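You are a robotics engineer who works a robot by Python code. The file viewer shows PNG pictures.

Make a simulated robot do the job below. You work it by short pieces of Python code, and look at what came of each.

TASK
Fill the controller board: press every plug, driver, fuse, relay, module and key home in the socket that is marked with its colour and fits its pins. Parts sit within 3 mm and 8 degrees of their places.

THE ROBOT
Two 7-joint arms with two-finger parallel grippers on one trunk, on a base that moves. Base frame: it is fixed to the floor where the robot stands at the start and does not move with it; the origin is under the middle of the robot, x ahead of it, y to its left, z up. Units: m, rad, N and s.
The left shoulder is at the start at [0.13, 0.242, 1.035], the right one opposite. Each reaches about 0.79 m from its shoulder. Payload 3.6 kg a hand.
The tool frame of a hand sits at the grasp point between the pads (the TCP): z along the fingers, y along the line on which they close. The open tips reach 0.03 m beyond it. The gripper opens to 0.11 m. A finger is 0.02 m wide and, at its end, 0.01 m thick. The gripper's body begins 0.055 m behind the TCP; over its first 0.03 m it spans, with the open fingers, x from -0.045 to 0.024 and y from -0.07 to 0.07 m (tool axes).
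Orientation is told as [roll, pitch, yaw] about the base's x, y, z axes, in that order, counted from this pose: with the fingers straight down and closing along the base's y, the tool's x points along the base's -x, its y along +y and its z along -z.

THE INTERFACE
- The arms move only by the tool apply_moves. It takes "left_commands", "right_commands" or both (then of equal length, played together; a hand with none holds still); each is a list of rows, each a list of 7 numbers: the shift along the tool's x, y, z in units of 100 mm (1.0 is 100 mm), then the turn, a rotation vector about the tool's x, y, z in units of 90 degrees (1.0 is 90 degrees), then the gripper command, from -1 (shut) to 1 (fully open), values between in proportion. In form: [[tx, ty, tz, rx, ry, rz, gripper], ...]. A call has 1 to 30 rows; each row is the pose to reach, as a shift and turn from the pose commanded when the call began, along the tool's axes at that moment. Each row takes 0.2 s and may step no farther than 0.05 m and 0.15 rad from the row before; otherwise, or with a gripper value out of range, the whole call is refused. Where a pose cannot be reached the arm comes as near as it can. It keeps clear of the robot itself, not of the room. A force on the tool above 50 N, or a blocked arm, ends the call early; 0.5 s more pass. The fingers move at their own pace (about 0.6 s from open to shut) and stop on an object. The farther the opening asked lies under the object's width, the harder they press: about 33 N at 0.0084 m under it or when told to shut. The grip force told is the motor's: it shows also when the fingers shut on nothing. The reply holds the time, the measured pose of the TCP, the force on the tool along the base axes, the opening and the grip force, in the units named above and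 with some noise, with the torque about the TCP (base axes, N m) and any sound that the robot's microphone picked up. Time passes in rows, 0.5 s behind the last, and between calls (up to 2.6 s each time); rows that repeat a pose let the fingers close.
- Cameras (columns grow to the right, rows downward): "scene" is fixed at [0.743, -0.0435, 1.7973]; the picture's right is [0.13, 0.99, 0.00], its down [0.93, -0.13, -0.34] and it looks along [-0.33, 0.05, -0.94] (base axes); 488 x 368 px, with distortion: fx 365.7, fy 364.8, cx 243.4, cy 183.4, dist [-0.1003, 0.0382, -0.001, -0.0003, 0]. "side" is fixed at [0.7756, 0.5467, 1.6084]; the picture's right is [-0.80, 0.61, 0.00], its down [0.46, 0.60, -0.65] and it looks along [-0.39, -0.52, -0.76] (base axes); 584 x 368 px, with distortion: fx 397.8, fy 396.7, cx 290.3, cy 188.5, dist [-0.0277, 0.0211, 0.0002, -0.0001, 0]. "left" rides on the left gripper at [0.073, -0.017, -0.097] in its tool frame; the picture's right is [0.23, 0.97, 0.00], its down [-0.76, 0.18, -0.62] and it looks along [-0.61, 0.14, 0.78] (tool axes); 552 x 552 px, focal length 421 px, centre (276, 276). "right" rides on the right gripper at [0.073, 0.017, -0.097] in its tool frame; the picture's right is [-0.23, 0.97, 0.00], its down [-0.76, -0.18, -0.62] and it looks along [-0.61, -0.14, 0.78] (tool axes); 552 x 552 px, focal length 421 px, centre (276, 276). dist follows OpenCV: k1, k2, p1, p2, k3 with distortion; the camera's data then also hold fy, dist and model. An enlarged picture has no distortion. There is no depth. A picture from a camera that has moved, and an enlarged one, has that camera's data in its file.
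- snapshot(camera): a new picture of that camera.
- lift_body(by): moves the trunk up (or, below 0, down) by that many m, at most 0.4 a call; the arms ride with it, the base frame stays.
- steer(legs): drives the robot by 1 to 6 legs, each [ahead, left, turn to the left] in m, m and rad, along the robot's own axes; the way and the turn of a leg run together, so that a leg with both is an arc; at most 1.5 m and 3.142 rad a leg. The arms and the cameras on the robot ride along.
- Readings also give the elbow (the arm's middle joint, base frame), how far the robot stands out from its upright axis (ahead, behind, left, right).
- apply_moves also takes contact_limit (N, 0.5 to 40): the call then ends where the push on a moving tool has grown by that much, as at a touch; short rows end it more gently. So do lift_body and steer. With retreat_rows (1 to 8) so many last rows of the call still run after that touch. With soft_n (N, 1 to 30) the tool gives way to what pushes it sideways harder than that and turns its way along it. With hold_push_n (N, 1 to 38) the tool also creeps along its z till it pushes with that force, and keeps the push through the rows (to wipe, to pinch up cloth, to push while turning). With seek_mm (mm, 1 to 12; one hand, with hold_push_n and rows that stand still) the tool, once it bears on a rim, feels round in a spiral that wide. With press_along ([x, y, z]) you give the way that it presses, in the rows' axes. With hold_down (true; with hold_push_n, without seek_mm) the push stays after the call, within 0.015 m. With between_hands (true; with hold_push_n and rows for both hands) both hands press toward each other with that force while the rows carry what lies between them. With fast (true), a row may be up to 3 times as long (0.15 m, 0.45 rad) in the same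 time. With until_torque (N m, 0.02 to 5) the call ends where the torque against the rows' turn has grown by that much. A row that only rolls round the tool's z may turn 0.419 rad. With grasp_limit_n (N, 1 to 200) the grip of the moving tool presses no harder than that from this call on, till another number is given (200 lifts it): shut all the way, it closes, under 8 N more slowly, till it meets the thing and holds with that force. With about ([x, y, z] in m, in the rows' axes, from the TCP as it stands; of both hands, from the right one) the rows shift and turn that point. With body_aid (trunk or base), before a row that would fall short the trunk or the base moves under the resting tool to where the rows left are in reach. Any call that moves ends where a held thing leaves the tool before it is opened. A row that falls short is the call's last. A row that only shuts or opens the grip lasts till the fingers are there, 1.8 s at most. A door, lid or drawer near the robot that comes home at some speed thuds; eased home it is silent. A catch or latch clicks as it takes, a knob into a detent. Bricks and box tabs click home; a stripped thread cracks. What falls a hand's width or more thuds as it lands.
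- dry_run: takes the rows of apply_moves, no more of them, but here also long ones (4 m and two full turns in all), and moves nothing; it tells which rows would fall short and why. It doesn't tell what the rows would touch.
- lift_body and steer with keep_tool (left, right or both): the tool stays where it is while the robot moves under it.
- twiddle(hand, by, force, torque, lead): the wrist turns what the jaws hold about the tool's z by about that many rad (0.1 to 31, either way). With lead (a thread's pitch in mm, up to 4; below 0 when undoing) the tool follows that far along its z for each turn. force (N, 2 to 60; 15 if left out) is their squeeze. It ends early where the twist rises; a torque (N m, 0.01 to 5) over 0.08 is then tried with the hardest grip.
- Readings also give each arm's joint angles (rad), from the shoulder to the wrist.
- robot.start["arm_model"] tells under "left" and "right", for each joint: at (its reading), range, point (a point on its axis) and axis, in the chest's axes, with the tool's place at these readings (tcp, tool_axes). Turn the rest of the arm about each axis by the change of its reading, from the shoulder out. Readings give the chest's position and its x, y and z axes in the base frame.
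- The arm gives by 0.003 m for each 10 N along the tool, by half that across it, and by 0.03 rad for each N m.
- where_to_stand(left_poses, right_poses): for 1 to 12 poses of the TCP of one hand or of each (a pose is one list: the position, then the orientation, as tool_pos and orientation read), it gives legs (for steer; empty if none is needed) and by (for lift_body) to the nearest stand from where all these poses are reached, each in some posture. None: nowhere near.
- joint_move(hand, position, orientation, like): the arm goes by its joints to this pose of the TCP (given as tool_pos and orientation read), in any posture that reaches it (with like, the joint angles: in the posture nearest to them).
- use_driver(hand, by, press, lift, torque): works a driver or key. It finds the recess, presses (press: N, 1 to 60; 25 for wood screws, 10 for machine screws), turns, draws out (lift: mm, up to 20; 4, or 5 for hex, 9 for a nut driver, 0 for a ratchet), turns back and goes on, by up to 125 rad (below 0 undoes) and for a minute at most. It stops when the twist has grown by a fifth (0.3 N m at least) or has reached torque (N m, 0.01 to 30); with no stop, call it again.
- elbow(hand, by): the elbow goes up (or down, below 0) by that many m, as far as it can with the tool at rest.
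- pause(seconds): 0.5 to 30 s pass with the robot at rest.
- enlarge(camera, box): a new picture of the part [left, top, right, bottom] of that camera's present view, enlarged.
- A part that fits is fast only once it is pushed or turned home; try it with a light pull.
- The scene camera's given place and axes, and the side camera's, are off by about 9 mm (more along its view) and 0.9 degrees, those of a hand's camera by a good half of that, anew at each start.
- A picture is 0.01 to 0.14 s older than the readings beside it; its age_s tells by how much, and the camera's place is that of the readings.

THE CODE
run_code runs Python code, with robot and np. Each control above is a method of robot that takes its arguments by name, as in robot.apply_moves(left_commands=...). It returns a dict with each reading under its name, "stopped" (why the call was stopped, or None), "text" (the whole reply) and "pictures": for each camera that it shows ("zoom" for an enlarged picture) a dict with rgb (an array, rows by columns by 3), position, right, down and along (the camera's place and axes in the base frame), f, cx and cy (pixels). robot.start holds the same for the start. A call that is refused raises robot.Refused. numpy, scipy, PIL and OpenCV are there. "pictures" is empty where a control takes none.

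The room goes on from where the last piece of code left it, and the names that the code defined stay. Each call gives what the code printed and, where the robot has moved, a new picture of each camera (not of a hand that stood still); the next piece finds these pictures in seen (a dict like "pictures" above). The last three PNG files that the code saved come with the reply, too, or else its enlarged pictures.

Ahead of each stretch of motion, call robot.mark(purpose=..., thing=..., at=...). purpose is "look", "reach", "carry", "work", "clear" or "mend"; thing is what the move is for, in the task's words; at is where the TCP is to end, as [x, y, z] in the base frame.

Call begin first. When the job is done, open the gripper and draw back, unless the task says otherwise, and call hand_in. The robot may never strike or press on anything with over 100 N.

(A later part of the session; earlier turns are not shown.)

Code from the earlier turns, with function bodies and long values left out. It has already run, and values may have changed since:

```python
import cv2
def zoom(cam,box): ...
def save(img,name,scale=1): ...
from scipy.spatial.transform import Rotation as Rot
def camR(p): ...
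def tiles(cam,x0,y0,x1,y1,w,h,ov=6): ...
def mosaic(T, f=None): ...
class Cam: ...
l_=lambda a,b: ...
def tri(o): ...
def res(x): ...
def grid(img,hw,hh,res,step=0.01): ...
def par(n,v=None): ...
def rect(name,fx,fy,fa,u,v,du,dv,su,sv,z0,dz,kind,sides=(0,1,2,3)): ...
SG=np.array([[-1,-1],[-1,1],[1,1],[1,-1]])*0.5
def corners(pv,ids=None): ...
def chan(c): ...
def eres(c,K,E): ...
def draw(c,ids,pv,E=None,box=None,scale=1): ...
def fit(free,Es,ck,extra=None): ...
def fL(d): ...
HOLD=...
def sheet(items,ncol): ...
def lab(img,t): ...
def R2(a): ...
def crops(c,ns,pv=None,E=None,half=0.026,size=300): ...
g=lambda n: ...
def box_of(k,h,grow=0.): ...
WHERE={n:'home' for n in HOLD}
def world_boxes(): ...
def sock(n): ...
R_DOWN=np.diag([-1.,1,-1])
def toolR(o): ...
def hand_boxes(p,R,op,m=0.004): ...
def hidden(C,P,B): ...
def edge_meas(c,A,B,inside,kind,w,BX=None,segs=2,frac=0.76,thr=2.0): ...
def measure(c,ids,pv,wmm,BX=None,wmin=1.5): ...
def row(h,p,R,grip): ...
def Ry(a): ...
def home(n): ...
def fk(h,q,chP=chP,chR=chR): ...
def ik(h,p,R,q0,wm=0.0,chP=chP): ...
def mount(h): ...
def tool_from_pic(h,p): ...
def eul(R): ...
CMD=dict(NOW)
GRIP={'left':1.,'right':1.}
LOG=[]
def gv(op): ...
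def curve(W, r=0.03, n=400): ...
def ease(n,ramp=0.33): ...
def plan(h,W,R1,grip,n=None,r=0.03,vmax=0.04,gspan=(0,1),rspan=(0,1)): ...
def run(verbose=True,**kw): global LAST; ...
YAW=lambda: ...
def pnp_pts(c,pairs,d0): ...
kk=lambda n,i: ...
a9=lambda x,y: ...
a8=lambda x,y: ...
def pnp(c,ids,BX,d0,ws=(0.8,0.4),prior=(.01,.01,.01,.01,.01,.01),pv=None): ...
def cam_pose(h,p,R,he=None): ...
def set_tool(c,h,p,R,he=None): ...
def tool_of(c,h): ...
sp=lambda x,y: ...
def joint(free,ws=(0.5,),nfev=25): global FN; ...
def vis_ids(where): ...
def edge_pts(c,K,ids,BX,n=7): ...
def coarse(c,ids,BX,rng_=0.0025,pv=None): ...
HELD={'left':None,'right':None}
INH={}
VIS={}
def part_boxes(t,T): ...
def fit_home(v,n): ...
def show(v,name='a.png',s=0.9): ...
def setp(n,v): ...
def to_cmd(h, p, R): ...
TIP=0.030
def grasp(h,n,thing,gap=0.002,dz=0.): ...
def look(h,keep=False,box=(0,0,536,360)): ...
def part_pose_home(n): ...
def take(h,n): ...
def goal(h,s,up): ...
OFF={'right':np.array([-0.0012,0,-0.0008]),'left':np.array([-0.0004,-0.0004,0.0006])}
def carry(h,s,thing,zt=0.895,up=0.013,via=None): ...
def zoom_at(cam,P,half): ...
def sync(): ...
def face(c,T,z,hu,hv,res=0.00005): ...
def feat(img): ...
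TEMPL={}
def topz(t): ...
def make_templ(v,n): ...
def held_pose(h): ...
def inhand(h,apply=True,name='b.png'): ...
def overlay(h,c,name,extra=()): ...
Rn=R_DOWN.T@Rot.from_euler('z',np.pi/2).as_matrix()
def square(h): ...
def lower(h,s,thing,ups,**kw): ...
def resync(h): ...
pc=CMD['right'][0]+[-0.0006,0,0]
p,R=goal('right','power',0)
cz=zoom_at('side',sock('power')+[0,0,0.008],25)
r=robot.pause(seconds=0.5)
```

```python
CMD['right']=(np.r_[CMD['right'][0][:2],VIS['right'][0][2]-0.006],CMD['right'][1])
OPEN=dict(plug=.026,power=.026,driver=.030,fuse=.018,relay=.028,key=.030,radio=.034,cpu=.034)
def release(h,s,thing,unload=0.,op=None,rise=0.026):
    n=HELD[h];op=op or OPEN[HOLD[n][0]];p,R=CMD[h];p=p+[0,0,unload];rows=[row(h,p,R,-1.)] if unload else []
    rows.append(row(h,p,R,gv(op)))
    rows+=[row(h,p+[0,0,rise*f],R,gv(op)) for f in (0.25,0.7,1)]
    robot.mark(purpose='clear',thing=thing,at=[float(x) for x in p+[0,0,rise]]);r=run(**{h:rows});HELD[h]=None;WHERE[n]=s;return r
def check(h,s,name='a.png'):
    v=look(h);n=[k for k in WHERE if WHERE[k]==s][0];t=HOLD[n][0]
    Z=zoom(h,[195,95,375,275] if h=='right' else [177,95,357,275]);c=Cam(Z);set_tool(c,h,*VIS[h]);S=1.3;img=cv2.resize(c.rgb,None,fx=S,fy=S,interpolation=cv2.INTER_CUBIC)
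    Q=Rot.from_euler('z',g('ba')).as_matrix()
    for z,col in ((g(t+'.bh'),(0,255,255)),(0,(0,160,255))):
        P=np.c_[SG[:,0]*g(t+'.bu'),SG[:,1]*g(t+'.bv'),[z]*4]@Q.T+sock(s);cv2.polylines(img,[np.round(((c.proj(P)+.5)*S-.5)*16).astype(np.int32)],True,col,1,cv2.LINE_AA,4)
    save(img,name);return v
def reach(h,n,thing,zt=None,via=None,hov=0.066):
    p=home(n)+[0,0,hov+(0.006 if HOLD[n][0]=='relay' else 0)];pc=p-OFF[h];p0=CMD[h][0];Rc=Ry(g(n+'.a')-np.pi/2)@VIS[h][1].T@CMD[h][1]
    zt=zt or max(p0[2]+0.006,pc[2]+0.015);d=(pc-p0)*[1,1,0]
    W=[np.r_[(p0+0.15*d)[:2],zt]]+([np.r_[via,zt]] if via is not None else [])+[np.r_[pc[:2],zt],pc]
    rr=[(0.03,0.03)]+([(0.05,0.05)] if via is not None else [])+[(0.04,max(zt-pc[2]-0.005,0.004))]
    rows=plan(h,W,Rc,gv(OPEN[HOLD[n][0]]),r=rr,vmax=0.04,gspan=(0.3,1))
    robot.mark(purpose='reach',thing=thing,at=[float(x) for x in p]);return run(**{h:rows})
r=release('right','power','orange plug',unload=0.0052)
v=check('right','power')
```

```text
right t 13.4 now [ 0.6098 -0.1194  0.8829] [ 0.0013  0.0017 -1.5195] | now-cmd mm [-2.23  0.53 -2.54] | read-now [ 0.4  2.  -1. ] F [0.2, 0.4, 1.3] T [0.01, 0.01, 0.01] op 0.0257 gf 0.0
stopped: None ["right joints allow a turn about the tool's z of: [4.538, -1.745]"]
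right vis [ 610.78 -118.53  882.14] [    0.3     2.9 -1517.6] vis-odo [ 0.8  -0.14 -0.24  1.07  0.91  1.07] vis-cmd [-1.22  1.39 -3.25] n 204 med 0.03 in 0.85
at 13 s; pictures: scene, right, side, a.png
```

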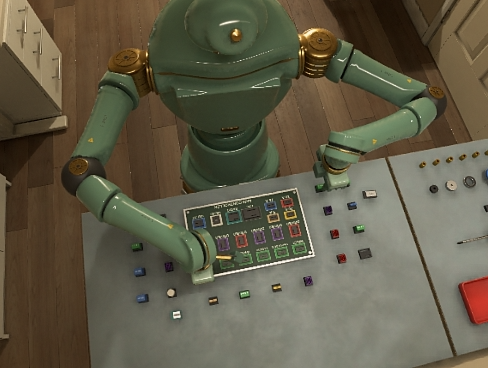

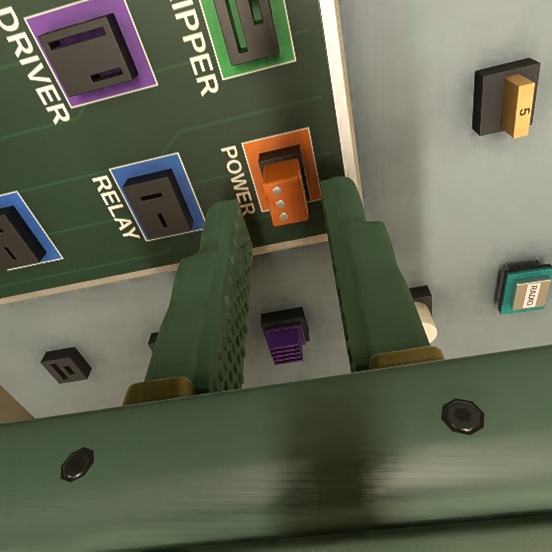

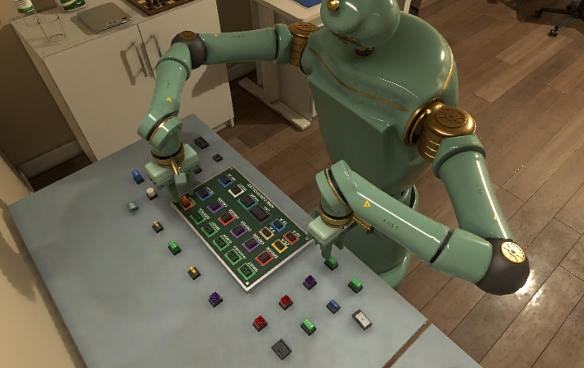

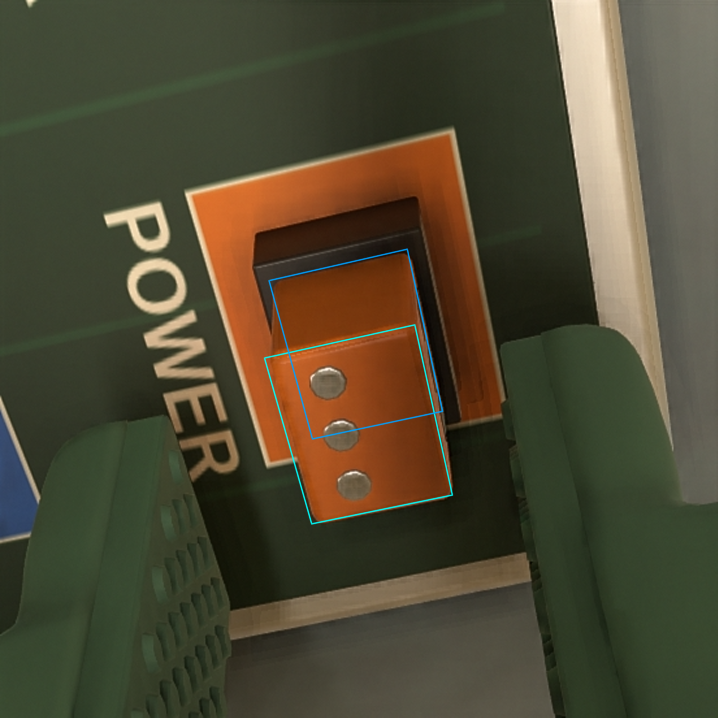

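```python
def setoff(h): OFF[h]=VIS[h][0]-CMD[h][0]
setoff('right')
r=reach('right','Hg_a','green plug')
vR=look('right',keep=True);setoff('right');make_templ(vR,'Hg_a');show(vR,'a.png',0.7)
```

```text
right t 15.4 now [ 0.5303 -0.3045  0.8714] [ 0.0023 -0.0048 -1.5084] | now-cmd mm [-0.9  -0.92 -6.15] | read-now [-0.3  0.8 -0.6] F [-0.9, -0.8, 0.2] T [0.02, 0.0, 0.0] op 0.0257 gf 0.1
stopped: None ["right joints allow a turn about the tool's z of: [4.887, -1.571]"]
right vis [ 530.5  -304.49  871.04] [    2.6    -4.6 -1508.6] vis-odo [ 0.34 -0.41 -0.06  0.29 -0.06 -0.  ] vis-cmd [-0.72 -0.96 -6.52] n 66 med 0.041 in 0.85
at 15 s; pictures: scene, right, side, a.png
```

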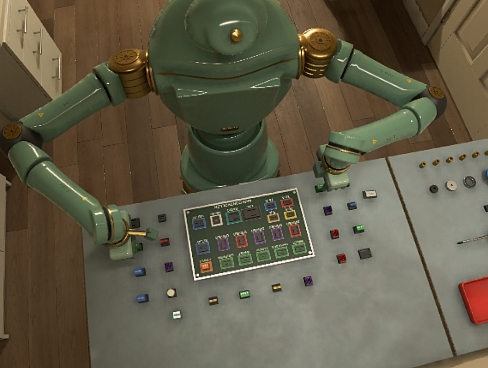

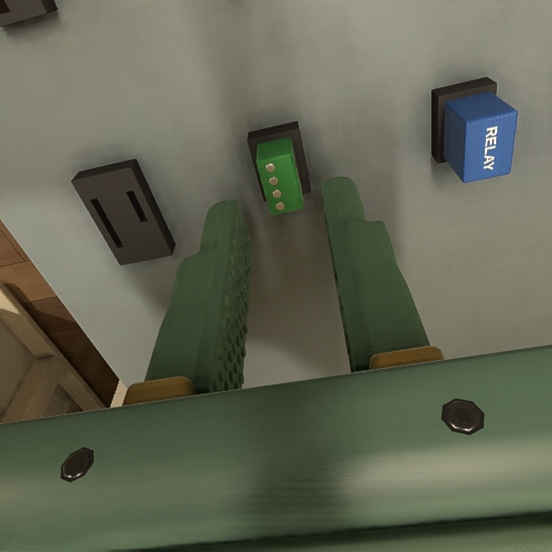

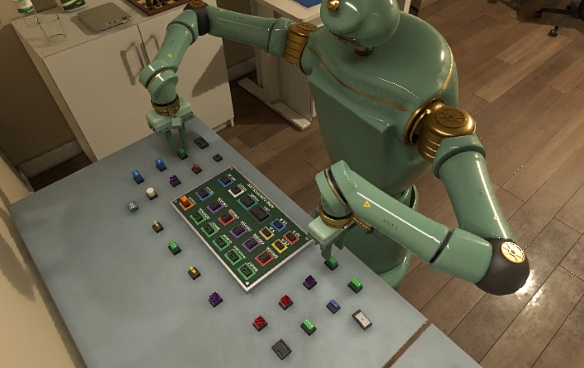

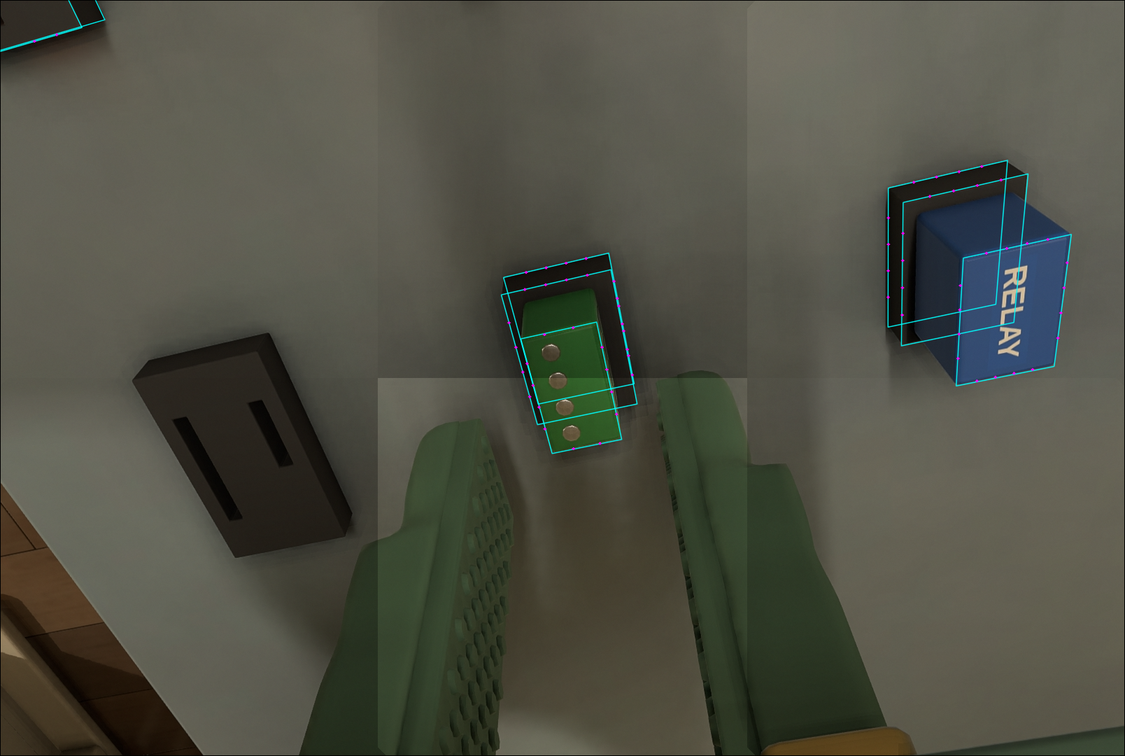

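```python
print(LAST['text'])
for l in LOG: print(l[0],l[1],np.round(((l[2][0]+l[3])/2-l[5][0])*1e3,1),np.round((eul(l[2][1])-eul(l[5][1]))*1e3,1),np.round(l[3],4))
print(robot.dry_run(right_commands=[[0,0,0,0,0,0,GRIP['right']]]))
```

```text
t: 15.4
left_tool_pos: [0.4275, 0.2328, 0.8863]
left_orientation: [-0.002, 0.004, -1.508]
left_contact_force: [-0.4, -0.3, -0.9]
left_ft_torque: [-0.01, -0.01, -0.02]
left_opening: 0.03
left_grip_force: 0.1
left_joint angles: [1.827, 1.031, -1.351, 2.293, 2.4, -2.133, 0.494]
left_elbow: [0.3151, 0.4935, 1.0294]
right_tool_pos: [0.53, -0.3037, 0.8708]
right_orientation: [0.003, -0.005, -1.509]
right_contact_force: [-0.9, -0.8, 0.2]
right_ft_torque: [0.02, 0.0, 0.0]
right_opening: 0.0257
right_grip_force: 0.1
right_joint angles: [2.136, 1.026, -1.81, 1.866, -2.033, 1.829, -1.388]
right_elbow: [0.312, -0.4963, 1.0748]
right joints allow a turn about the tool's z of: [4.887, -1.571]
trunk travel left (down, up): [-0.154, 0.609]
robot x, y, heading: [0.0002, 0.0033, -0.0]
stands out: [0.587, 0.27, 0.561, 0.565]
chest position: [0.1103, 0.0006, 1.0401]
chest axes: [[0.9515, 0.0, -0.3078], [0.0, 1.0, 0.0], [0.3078, 0.0, 0.9515]]
left 3.9 [-0.8 -0.3  0.6] [-1.7  3.1  6.4] [0.4272 0.2332 0.885 ]
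right 3.9 [-2.1  0.1 -1.3] [-2.1  0.8 -1.9] [ 0.4519 -0.2227  0.8835]
left 5.8 [-0.9 -0.3  0.6] [-1.6  3.1  6.3] [0.4271 0.2331 0.885 ]
right 5.8 [-1.  -0.2 -1. ] [-1.8 -0.8 -0.1] [ 0.4577 -0.2285  0.8401]
left 8.3 [-0.7 -0.3  0.6] [-1.7  3.1  6.3] [0.4273 0.2332 0.885 ]
right 8.3 [-2.3  1.  -0.2] [-2.4  0.9  3.7] [ 0.6108 -0.1167  0.8732]
left 10.3 [-0.8 -0.3  0.7] [-1.7  3.1  6.2] [0.4272 0.2331 0.8851]
right 10.3 [-1.6  1.   4. ] [-1.9  1.  -2.6] [ 0.6114 -0.119   0.8636]
left 11.4 [-1.4 -0.6  1.1] [-0.9  2.4  5.2] [0.427  0.2322 0.8857]
right 11.4 [-1.2  0.3 -3.4] [ 5.9  1.8 -1.1] [ 0.6109 -0.1194  0.8604]
left 13.4 [-0.5 -0.6  1. ] [-1.7  1.8  7.1] [0.4274 0.2329 0.8865]
right 13.4 [-2.   1.5 -3. ] [-1.1  3.  -3.6] [ 0.6102 -0.1174  0.8819]
left 15.4 [-0.4 -0.7  0.9] [-2.1  2.   6.9] [0.4275 0.2328 0.8863]
right 15.4 [-1.1 -0.5 -6.5] [ 0.3 -0.6  2.1] [ 0.53   -0.3037  0.8708]
{'stopped': None, 'text': 'every row is in reach', 'every row is in reach': '', 'pictures': {}}
at 15 s; pictures: scene, side
```

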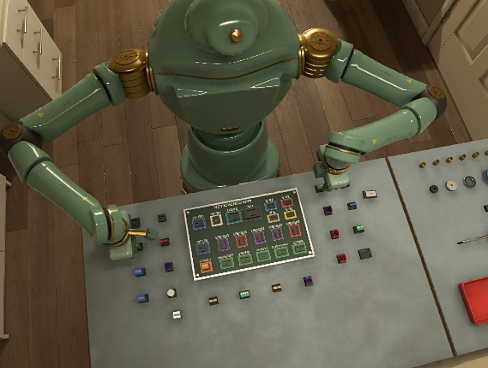

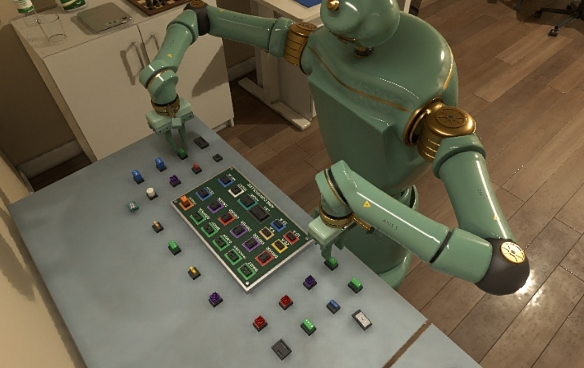

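```python
def pick(h,n,thing,gap=0.0025):
    r=grasp(h,n,thing,gap);t=HOLD[n][0]
    WHERE[n]='hand';HELD[h]=n;p,R=CMD[h][0]+OFF[h],VIS[h][1];INH[h]=(R.T@(home(n)-p)*[1,0,1],Rn)
    v=look(h);take(h,n)
    w=dict(plug=.013,power=.013,driver=.016,fuse=.0055,relay=.016,key=.018,radio=.022,cpu=.022)[t]
    ok=r['stopped'] is None and abs(r[h+'_opening']-w+0.0013)<0.0016 and r[h+'_grip_force']>20
    print('grasp ok',ok,'off target mm',np.round((VIS[h][0]-home(n)-[0,0,TIP+gap])*1e3,2));return ok,v
def aim(h,s,name='b.png',keep=True):
    v=look(h,keep=keep);x=inhand(h,name=name);square(h);p,R=goal(h,s,0);print('in hand',np.round(INH[h][0]*1e3,2),'goal-vis',np.round((p-VIS[h][0])*1e3,2));return v
ok,v=pick('right','Hg_a','green plug')
if ok:
    OFF['right']=OFF['right']+[-0.0003,0.002,0.002]
    r=carry('right','g1','green plug',zt=0.897,up=0.012);v=aim('right','g1');show(v,'a.png',0.7)
```

```text
right t 17.2 now [ 0.5306 -0.3019  0.8441] [ 0.0012  0.003  -1.5156] | now-cmd mm [-0.08 -0.74 -3.26] | read-now [-0.7  0.5 -1.8] F [-1.1, 0.2, 1.0] T [0.03, 0.02, 0.01] op 0.0118 gf 32.6
stopped: None ["right joints allow a turn about the tool's z of: [4.887, -1.745]"]
right vis [ 529.89 -302.27  843.63] [    2.      2.6 -1514.9] vis-odo [-0.38 -0.61  0.45 -0.08  0.15  0.47] vis-cmd [-0.83 -1.09 -3.69] n 32 med 0.023 in 0.91
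in hand [ 0.03  0.   35.32]
grasp ok True off target mm [-0.11 -0.13  2.82]
right t 20.2 now [ 0.6094 -0.0643  0.8764] [-0.0017 -0.0029 -1.516 ] | now-cmd mm [ 0.3  -1.09 -2.79] | read-now [-1.9  1.6  1.5] F [-0.3, 0.8, 0.5] T [0.01, 0.0, -0.04] op 0.0118 gf 32.6
stopped: None ["right joints allow a turn about the tool's z of: [4.538, -1.745]"]
right vis [608.89 -63.65 876.96] [   -3.2    -0.6 -1515.1] vis-odo [ 0.46 -0.15 -0.21  1.21  1.46  0.52] vis-cmd [-0.16 -0.44 -2.27] n 240 med 0.044 in 0.8
in-hand shift du,dv mm, yaw mrad [-0.04 -1.    2.02] corr 0.82
in hand [-0.97 -0.   35.32] goal-vis [ -0.92   2.48 -14.25]
at 20 s; pictures: scene, right, side, b.png, a.png
```

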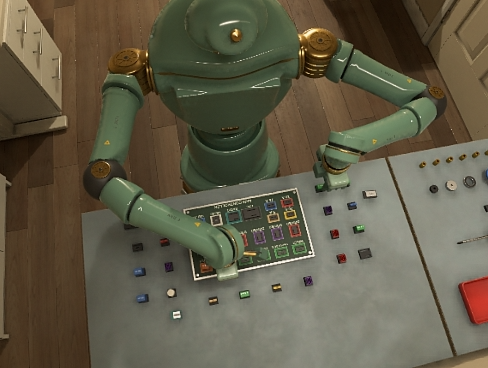

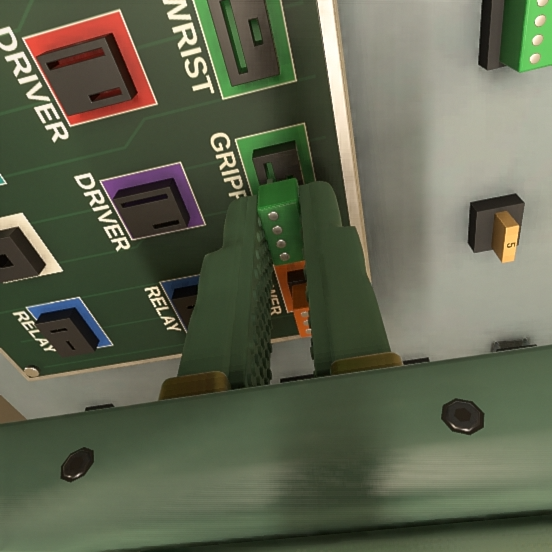

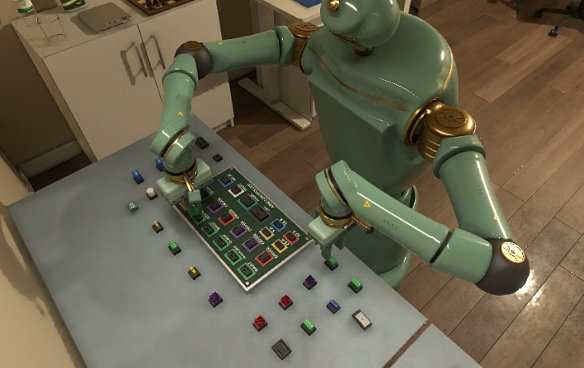

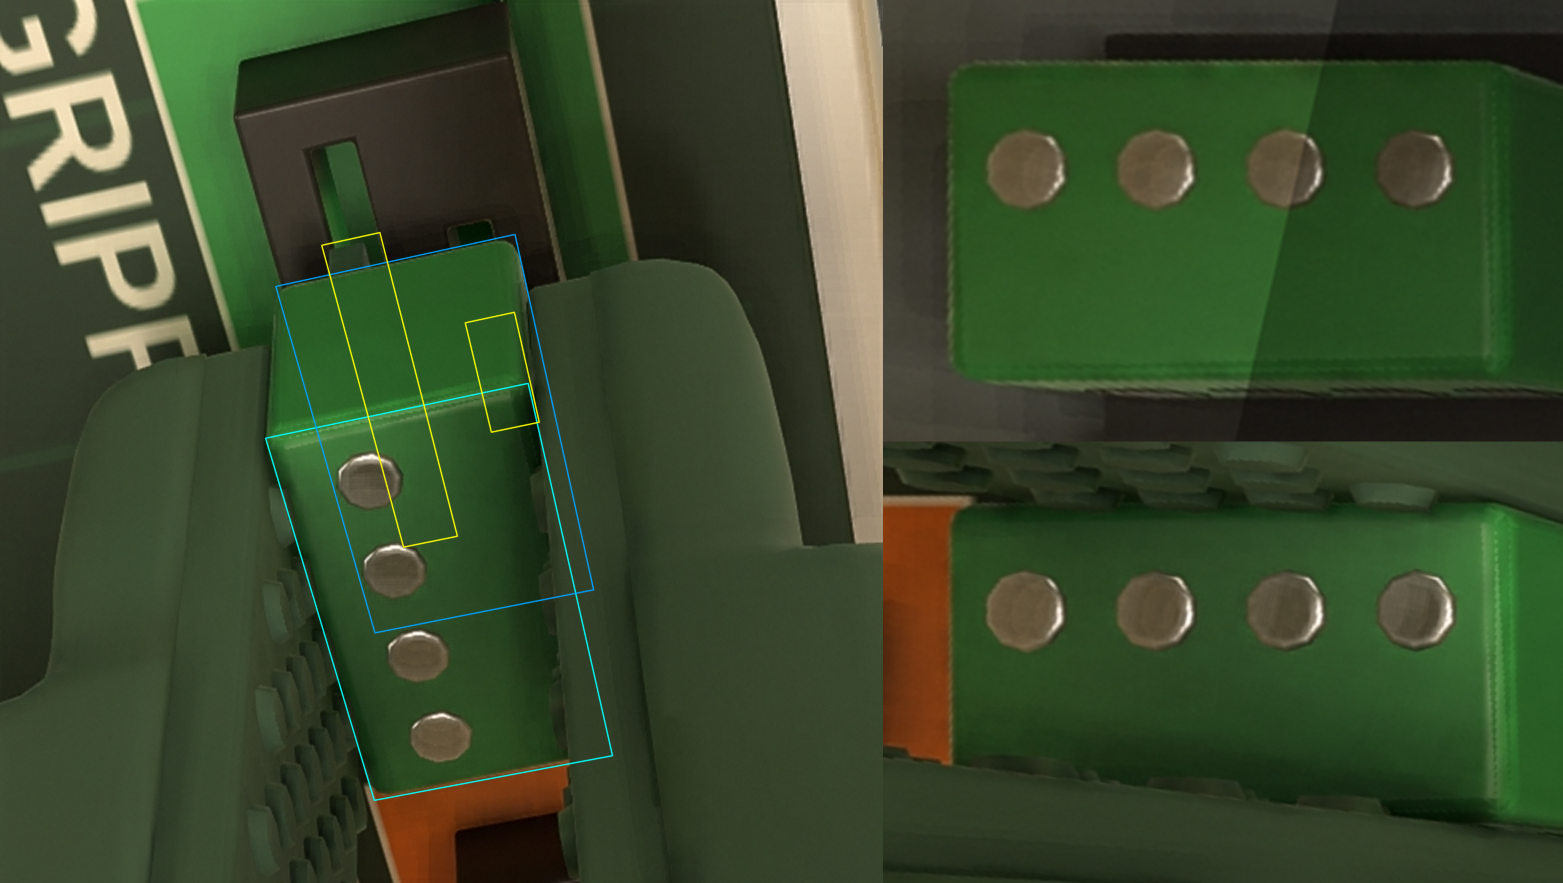

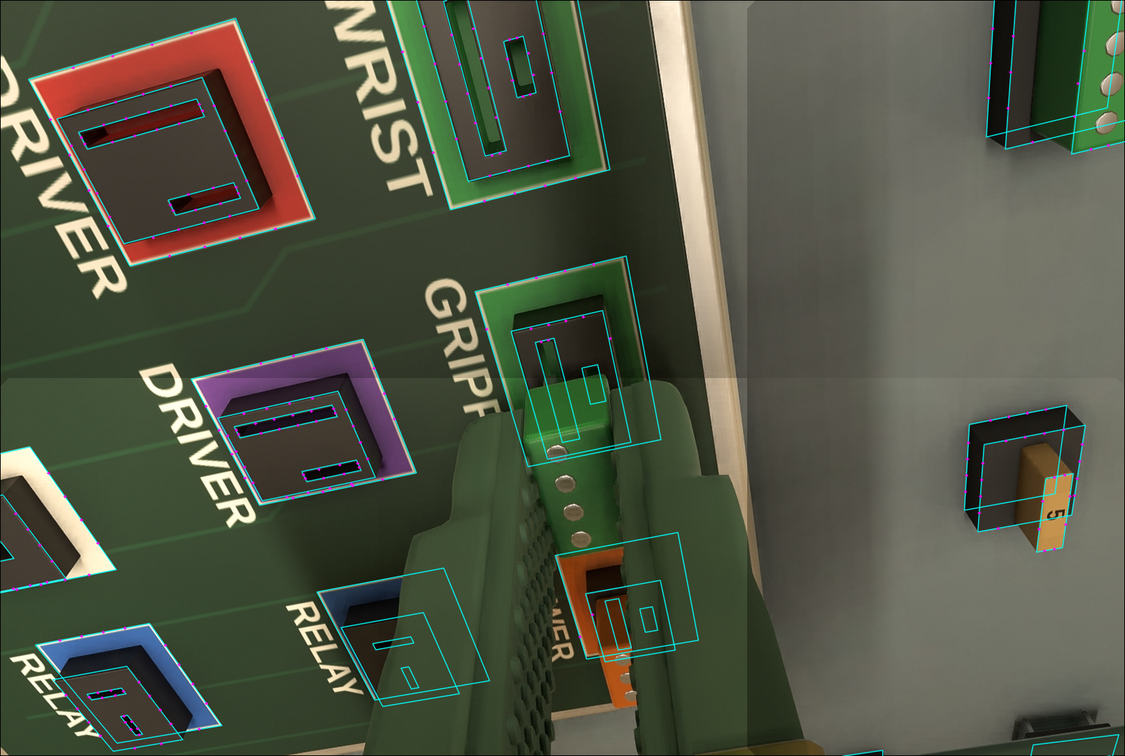

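```python
from scipy.optimize import minimize
def inhand(h,apply=True,name='b.png',zw=0.5):
    n=HELD[h];t=HOLD[n][0];T0,hu,hv=TEMPL[n];A=feat(T0)
    Z=zoom(h,[215,140,355,280] if h=='right' else [197,140,337,280]) if t not in('cpu','radio') else zoom(h,[190,120,380,310] if h=='right' else [172,120,362,310])
    c=Cam(Z);set_tool(c,h,*VIS[h]);p,Q=held_pose(h)
    u,v=np.mgrid[-hu:hu:0.00005,-hv:hv:0.00005];mask=(abs(u)<g(t+'.bu')/2-(0.0022 if t!='fuse' else 0.0009))&(abs(v)<g(t+'.bv')/2+0.0006)
    if t=='key': mask=(np.hypot(u,v)<0.0098)&(abs(u)<0.007)
    if t in('cpu','radio'): mask=(abs(u)<g(t+'.cu')/2-0.001)&(abs(v-g(t+'.cdv'))<g(t+'.cv')/2+0.0005)
    ray=c.C-(p+Q@[0,0,topz(t)]);ray/=ray[2]
    TT=lambda x:(p+Q@[x[0],x[1],0]+ray*x[3],Q@Rot.from_euler('z',x[2]).as_matrix())
    def sc(x):
        B=feat(face(c,TT(x),topz(t),hu,hv)[0]);return np.corrcoef(A[mask],B[mask])[0,1]
    B=feat(face(c,(p,Q),topz(t),hu,hv)[0]);best=max(((np.corrcoef(A[mask],np.roll(B,(-i,-j),(0,1))[mask])[0,1],i,j) for i in range(-12,13,2) for j in range(-30,31,2)))
    x0=np.array([best[1]*0.05,best[2]*0.05,0.,0.]);S_=np.array([1e-3,1e-3,0.05,4e-3])
    so=minimize(lambda x:-sc(x*S_)+0.05*x[2]**2+0.05*x[3]**2,x0,method='Nelder-Mead',options=dict(xatol=0.005,fatol=1e-4,initial_simplex=np.vstack([x0,x0+np.eye(4)*0.1])))
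    x=so.x*S_;print('in-hand shift du,dv mm, yaw mrad, along view mm',np.round(x*1e3,2),'corr',round(sc(x),2))
    if apply:
        q,Qn=TT(x*[1,1,0 if t=='key' else 1,zw]);INH[h]=(VIS[h][1].T@(q-VIS[h][0]),VIS[h][1].T@Qn)
    overlay(h,c,name,[T0,face(c,held_pose(h),topz(t),hu,hv)[0]]);return x
inhand('right');square('right');print(INH['right'][0])
def gap_to(h,s):
    v=look(h);p,Q=held_pose(h);e=Rot.from_euler('z',g('ba')).as_matrix().T@(p-sock(s));print('part minus seat (u,v,z) mm',np.round(e*1e3,2));return e
def set_in(h,s,thing,last=3.6,lim=6):
    up0=(held_pose(h)[0]-sock(s))[2]*1e3;ups=[(up0+9.5)/2]*int(up0>12.5)+[9.5,7.8,6.2,4.8,last];rows=[]
    for up in ups:
        pc,Rc=to_cmd(h,*goal(h,s,up*1e-3));rows.append(row(h,pc,Rc,-1.))
    setoff(h);robot.mark(purpose='carry',thing=thing,at=[float(x) for x in goal(h,s,last*1e-3)[0]]);r=run(**{h:rows},contact_limit=lim)
    e=gap_to(h,s)
    if r['stopped']: CMD[h]=(np.r_[CMD[h][0][:2],VIS[h][0][2]-OFF[h][2]],CMD[h][1])
    return e,r
e,r=set_in('right','g1','green plug');x=inhand('right',False)
```

```text
in-hand shift du,dv mm, yaw mrad, along view mm [-0.03  0.01  3.01  0.61] corr 0.84
[-0.0008  0.      0.035 ]
right t 22.0 now [ 0.6074 -0.0611  0.8688] [ 0.0043 -0.0009 -1.5082] | now-cmd mm [-0.74 -0.13  0.52] | read-now [ 0.6  0.5 -0.8] F [1.3, -0.1, -0.3] T [-0.03, -0.02, 0.02] op 0.0118 gf 33.0
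stopped: stopped in row 6 (right hand): the force on the tool changed by as much as was asked; the commanded pose now lies on the row's line, as far along as the tool got ["right joints allow a turn about the tool's z of: [4.538, -1.745]", "stopped in row 6 (right hand): the force on the tool changed by as much as was asked; the commanded pose now lies on the row's line, as far along as the tool got"]
right vis [608.02 -60.78 868.95] [    3.7     0.2 -1507.4] vis-odo [0.32 0.05 0.56 1.01 0.96 1.07] vis-cmd [-0.13  0.15  0.68] n 219 med 0.05 in 0.79
part minus seat (u,v,z) mm [0.2  0.6  6.55]
in-hand shift du,dv mm, yaw mrad, along view mm [0.01 0.   2.48 0.33] corr 0.83
at 22 s; pictures: scene, right, side, b.png
```

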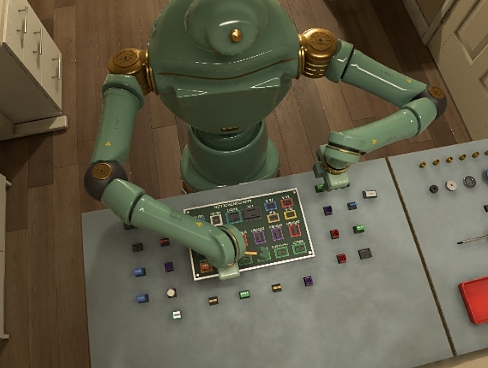

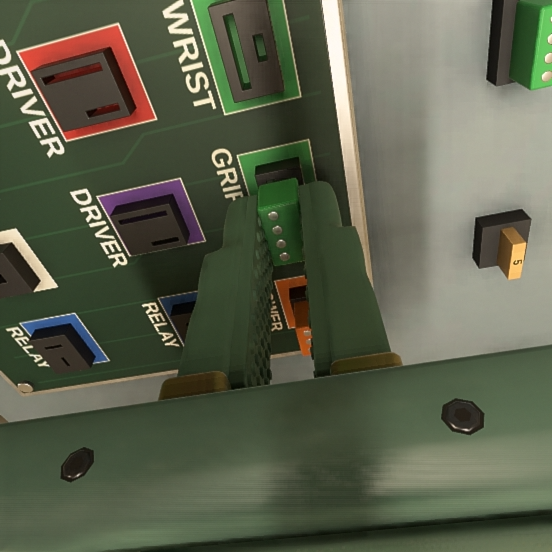

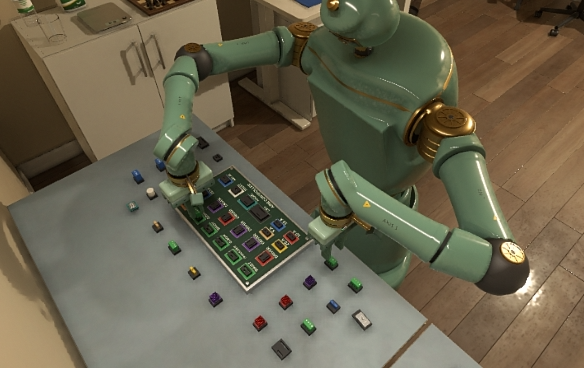

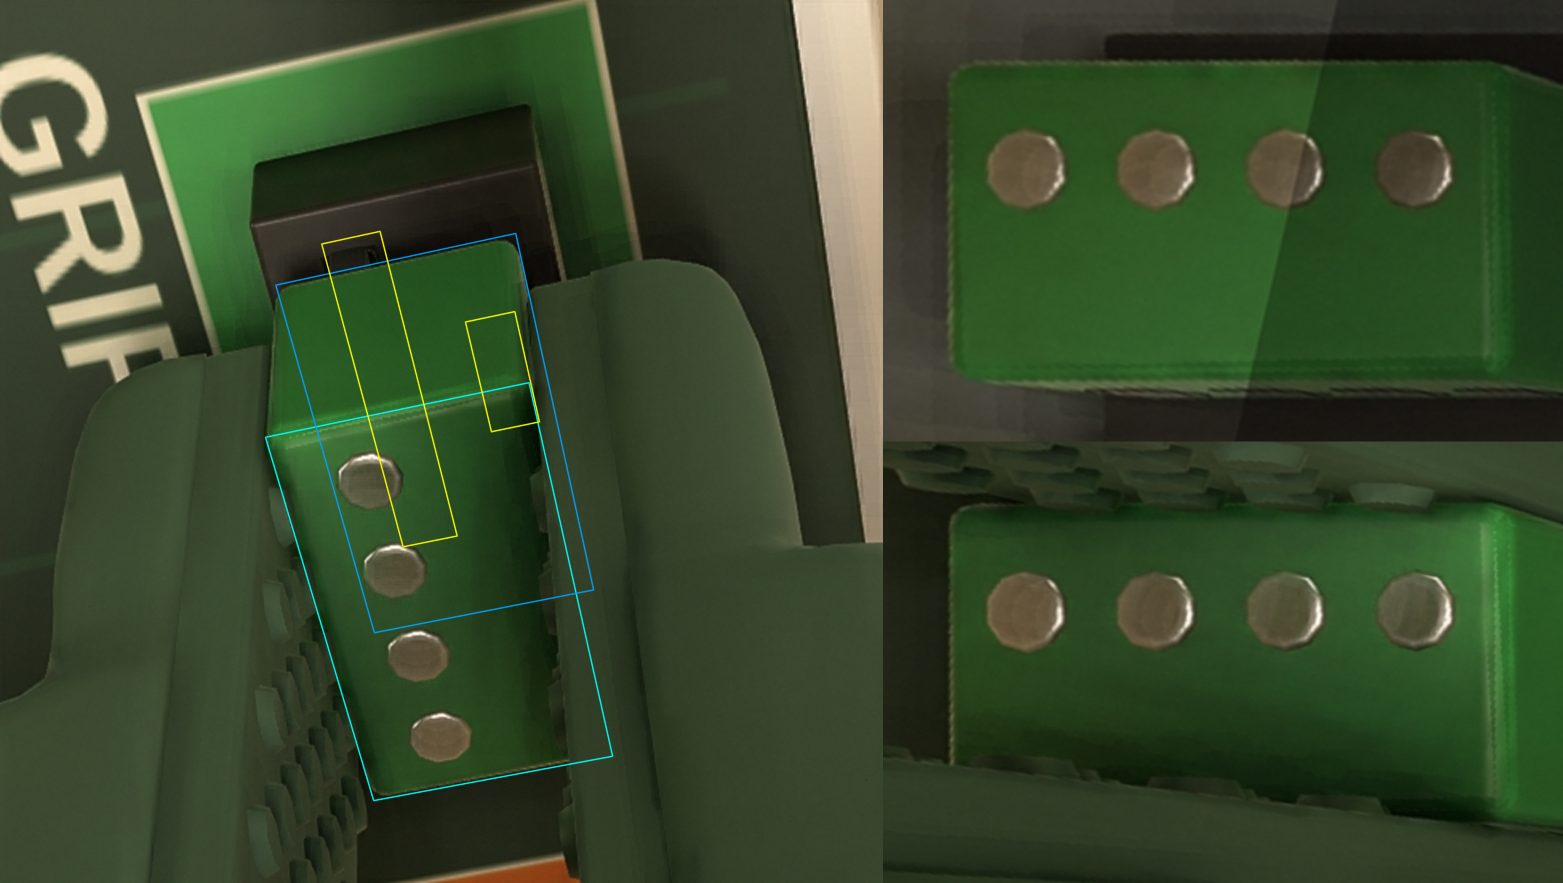

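```python
def tip_err(h,s):
    p,Q=held_pose(h);e=p+Q@[0,0,-0.0065]-sock(s);return np.r_[e[:2],(p-sock(s))[2]]
def rot_fix(h,thr=0.007):
    rv=Rot.from_matrix(goal(h,'g1',0)[1]@VIS[h][1].T).as_rotvec();rv=np.where(abs(rv)>thr,rv*0.7,0);return Rot.from_rotvec(rv).as_matrix()
def steps(h,s,ups,gain=1.0):
    e=tip_err(h,s);dR=rot_fix(h);p,Q=held_pose(h);tip=p+Q@[0,0,-0.0065]-VIS[h][0];sw=dR@tip-tip
    return [row(h,CMD[h][0]+np.r_[-e[:2]*gain-sw[:2],up*1e-3-e[2]],dR@CMD[h][1],-1.) for up in ups]
def gap_to(h,s):
    v=look(h);e=Rot.from_euler('z',g('ba')).as_matrix().T@tip_err(h,s);print('pins minus slots (u,v), height over seat, mm',np.round(e*1e3,2));return e
def set_in(h,s,thing,ups,lim=6,gain=1.0):
    rows=steps(h,s,ups,gain);oz=(VIS[h][0]-CMD[h][0])[2]
    robot.mark(purpose='carry',thing=thing,at=[float(x) for x in goal(h,s,ups[-1]*1e-3)[0]]);r=run(**{h:rows},contact_limit=lim)
    e=gap_to(h,s)
    if r['stopped']: CMD[h]=(np.r_[CMD[h][0][:2],VIS[h][0][2]-oz],CMD[h][1])
    return e,r
print(tip_err('right','g1'))
e,r=set_in('right','g1','green plug',[7.3,6.2,5,3.8])
```

```text
[0.0002 0.0006 0.0065]
right t 22.9 now [ 0.607  -0.0617  0.8672] [ 0.0047 -0.0009 -1.5102] | now-cmd mm [-0.96 -0.2  -1.28] | read-now [1.6 0.1 0.9] F [2.4, -0.3, 3.5] T [0.01, -0.09, 0.0] op 0.0118 gf 33.4
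stopped: None ["right joints allow a turn about the tool's z of: [4.538, -1.745]"]
right vis [608.07 -61.89 868.26] [    4.5     0.9 -1507.4] vis-odo [ 0.26 -0.22  0.61  1.47  0.43  2.32] vis-cmd [ 0.1  -0.34 -0.22] n 218 med 0.054 in 0.79
pins minus slots (u,v), height over seat, mm [ 0.23 -0.48  5.85]
at 23 s; pictures: scene, side, 410_zoom.png, 411_zoom.png, 412_zoom.png
```

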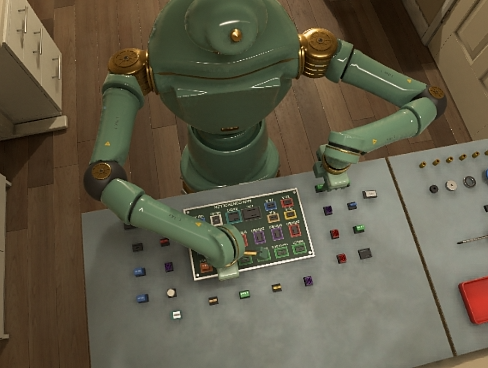

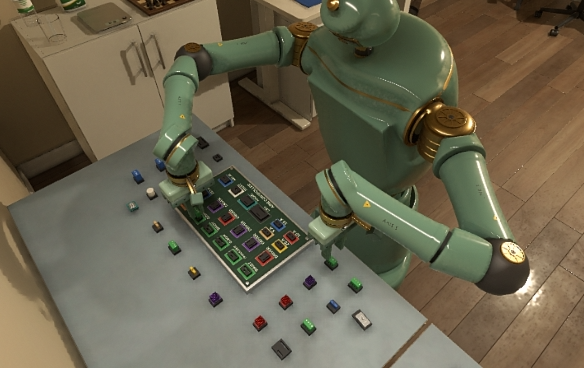

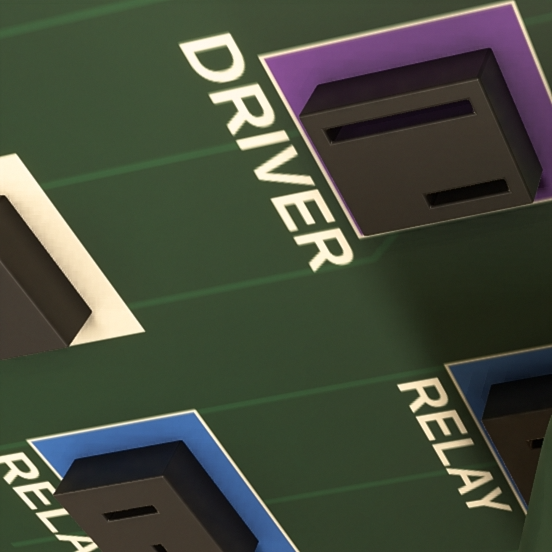

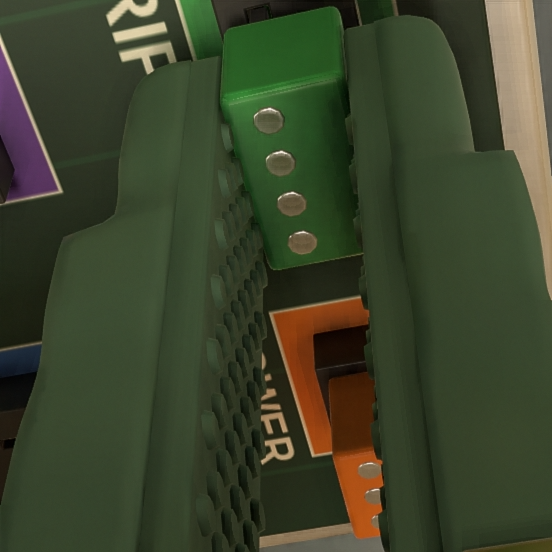

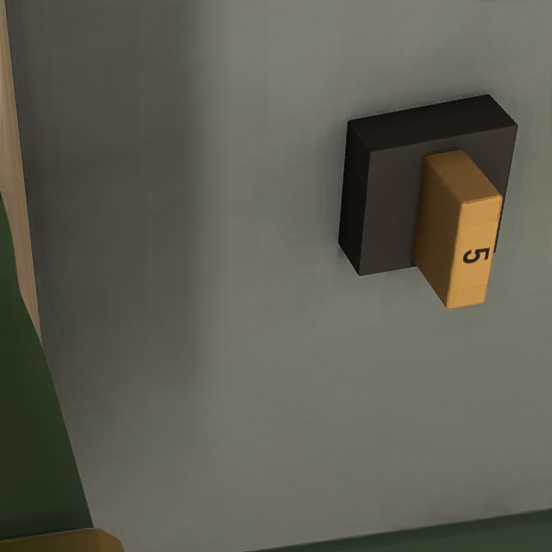

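```python
def bright(img,gam=0.55): return (255*(img/255.)**gam).astype(np.uint8)
def pinview(h,name='a.png'):
    Z=zoom(h,[232,135,324,227] if h=='right' else [228,135,320,227]);c=Cam(Z);set_tool(c,h,*VIS[h]);save(bright(Z['rgb']),name,2);return c
pinview('right')
cz=zoom_at('side',sock('g1')+[0,0,0.006],22);save(bright(cz.rgb),'b.png',1.6)
x=inhand('right',False,'c.png')
```

```text
in-hand shift du,dv mm, yaw mrad, along view mm [0.01 0.01 1.8  0.34] corr 0.82
at 23 s; pictures: a.png, b.png, c.png
```

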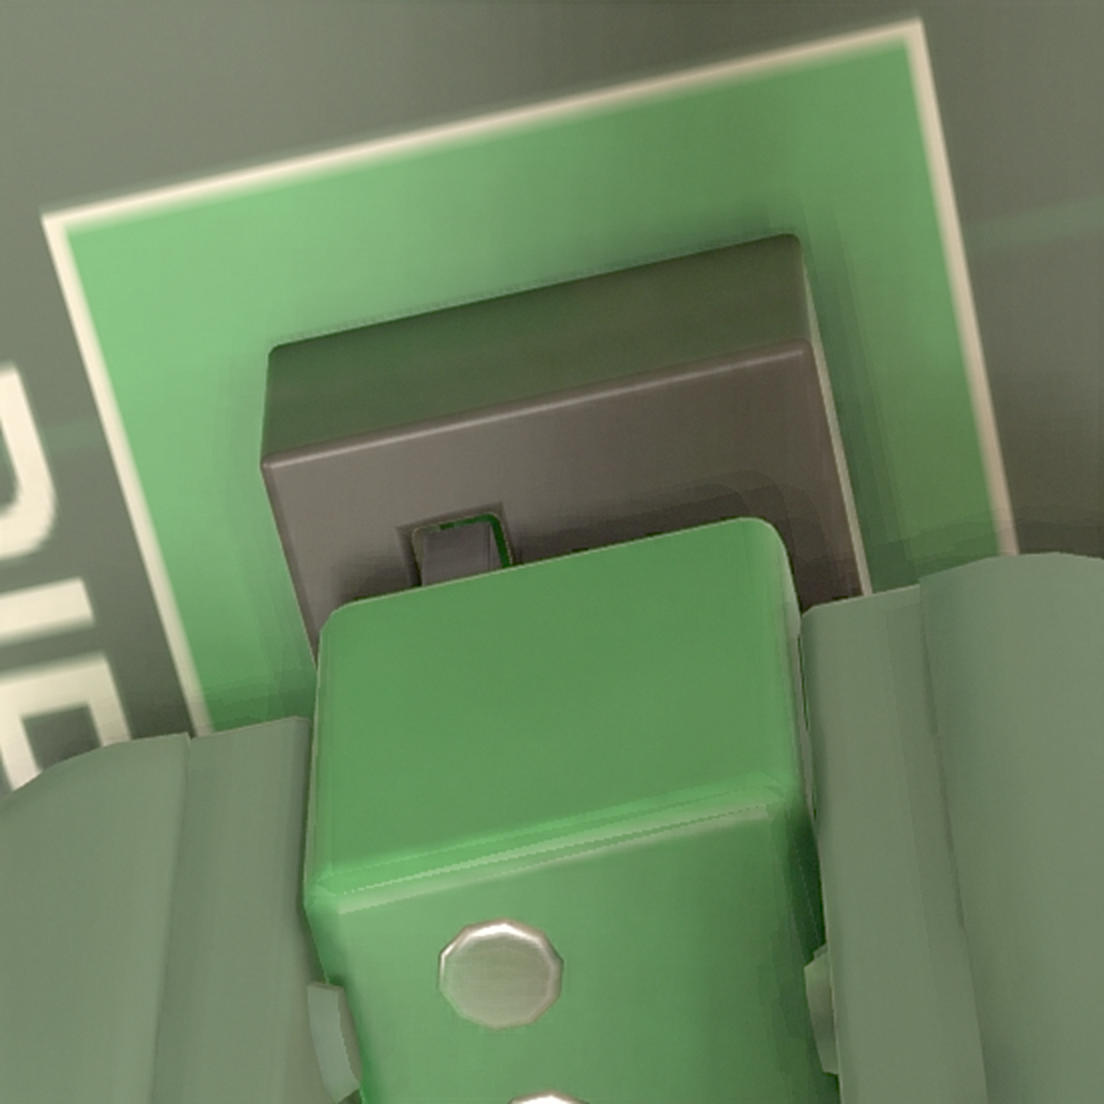

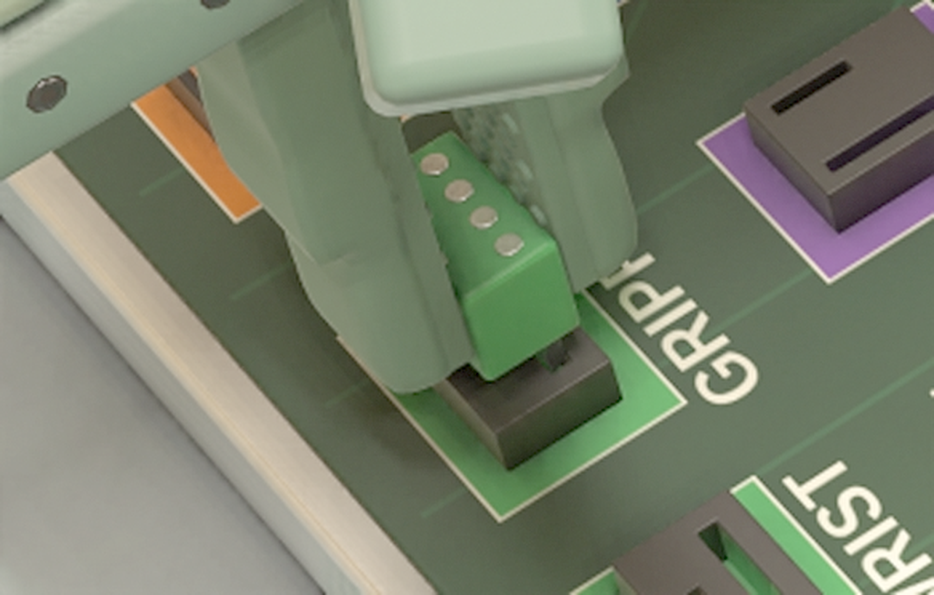

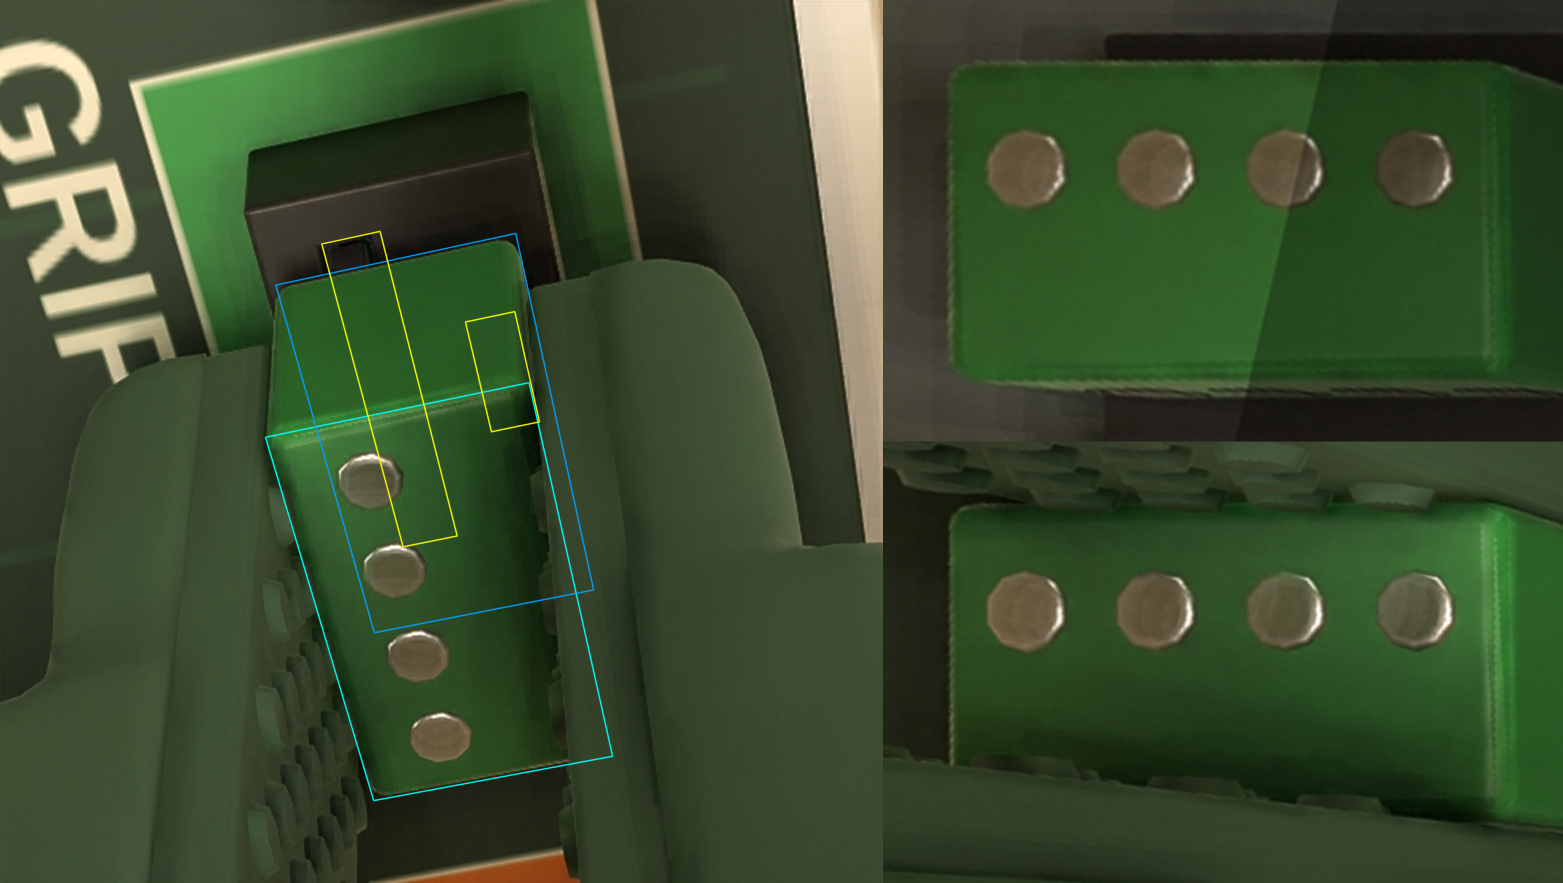

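```python
def press(h,s,thing,shift=(0,0),lim=20,deep=-9.):
    e=tip_err(h,s);ups=np.arange(e[2]*1e3-2.0,deep-1,-2.5)
    rows=[row(h,CMD[h][0]+np.r_[shift,up*1e-3-e[2]],CMD[h][1],-1.) for up in ups];oz=(VIS[h][0]-CMD[h][0])[2]
    robot.mark(purpose='work',thing=thing,at=[float(x) for x in goal(h,s,0)[0]]);r=run(**{h:rows},contact_limit=lim)
    e=gap_to(h,s)
    if r['stopped']: CMD[h]=(np.r_[CMD[h][0][:2],VIS[h][0][2]-OFF[h][2]],CMD[h][1])
    return e,r,'snap' in r['text'] or 'click' in r['text']
def run(verbose=True,**kw):
    rows={h:kw.pop(h) for h in('left','right') if h in kw}
    r=robot.apply_moves(**{h+'_commands':[[float(x) for x in q] for q in v] for h,v in rows.items()},**kw)
    for h,v in rows.items():
        p0,R0=CMD[h];q=np.array(v[-1]);CMD[h]=(p0+R0@q[:3]*0.1,R0@Rot.from_rotvec(q[3:6]*np.pi/2).as_matrix());GRIP[h]=q[6]
        print(h,'t',r['t'],'rows',len(v),'read-cmd',np.round((r[h+'_tool_pos']-CMD[h][0])*1e3,1),'F',r[h+'_contact_force'],'T',r[h+'_ft_torque'],'op',r[h+'_opening'],'gf',r[h+'_grip_force'])
    ex=[l[:150] for l in r['text'].split('\n') if not l.startswith(('left_','right_','t:','trunk','robot x','stands','chest','left joints','right joints'))]
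    if ex: print('   >>',ex)
    global LAST;LAST=r
    return r
e,r,sn=press('right','g1','green plug',shift=(0.0002,0.0003));pinview('right')
```

```text
right t 24.4 rows 6 read-cmd [-0.7  0.   8.5] F [3.9, -3.1, 23.8] T [-0.04, -0.1, 0.01] op 0.0118 gf 33.1
   >> ['heard: snap']
right vis [607.7  -61.37 862.38] [   13.3     1.7 -1508.6] vis-odo [ 0.17  0.07  0.31  0.71  0.23 -0.42] vis-cmd [-0.47 -0.13  8.41] n 194 med 0.057 in 0.81
pins minus slots (u,v), height over seat, mm [ 0.27  0.09 -0.02]
at 24 s; pictures: scene, right, side, a.png
```

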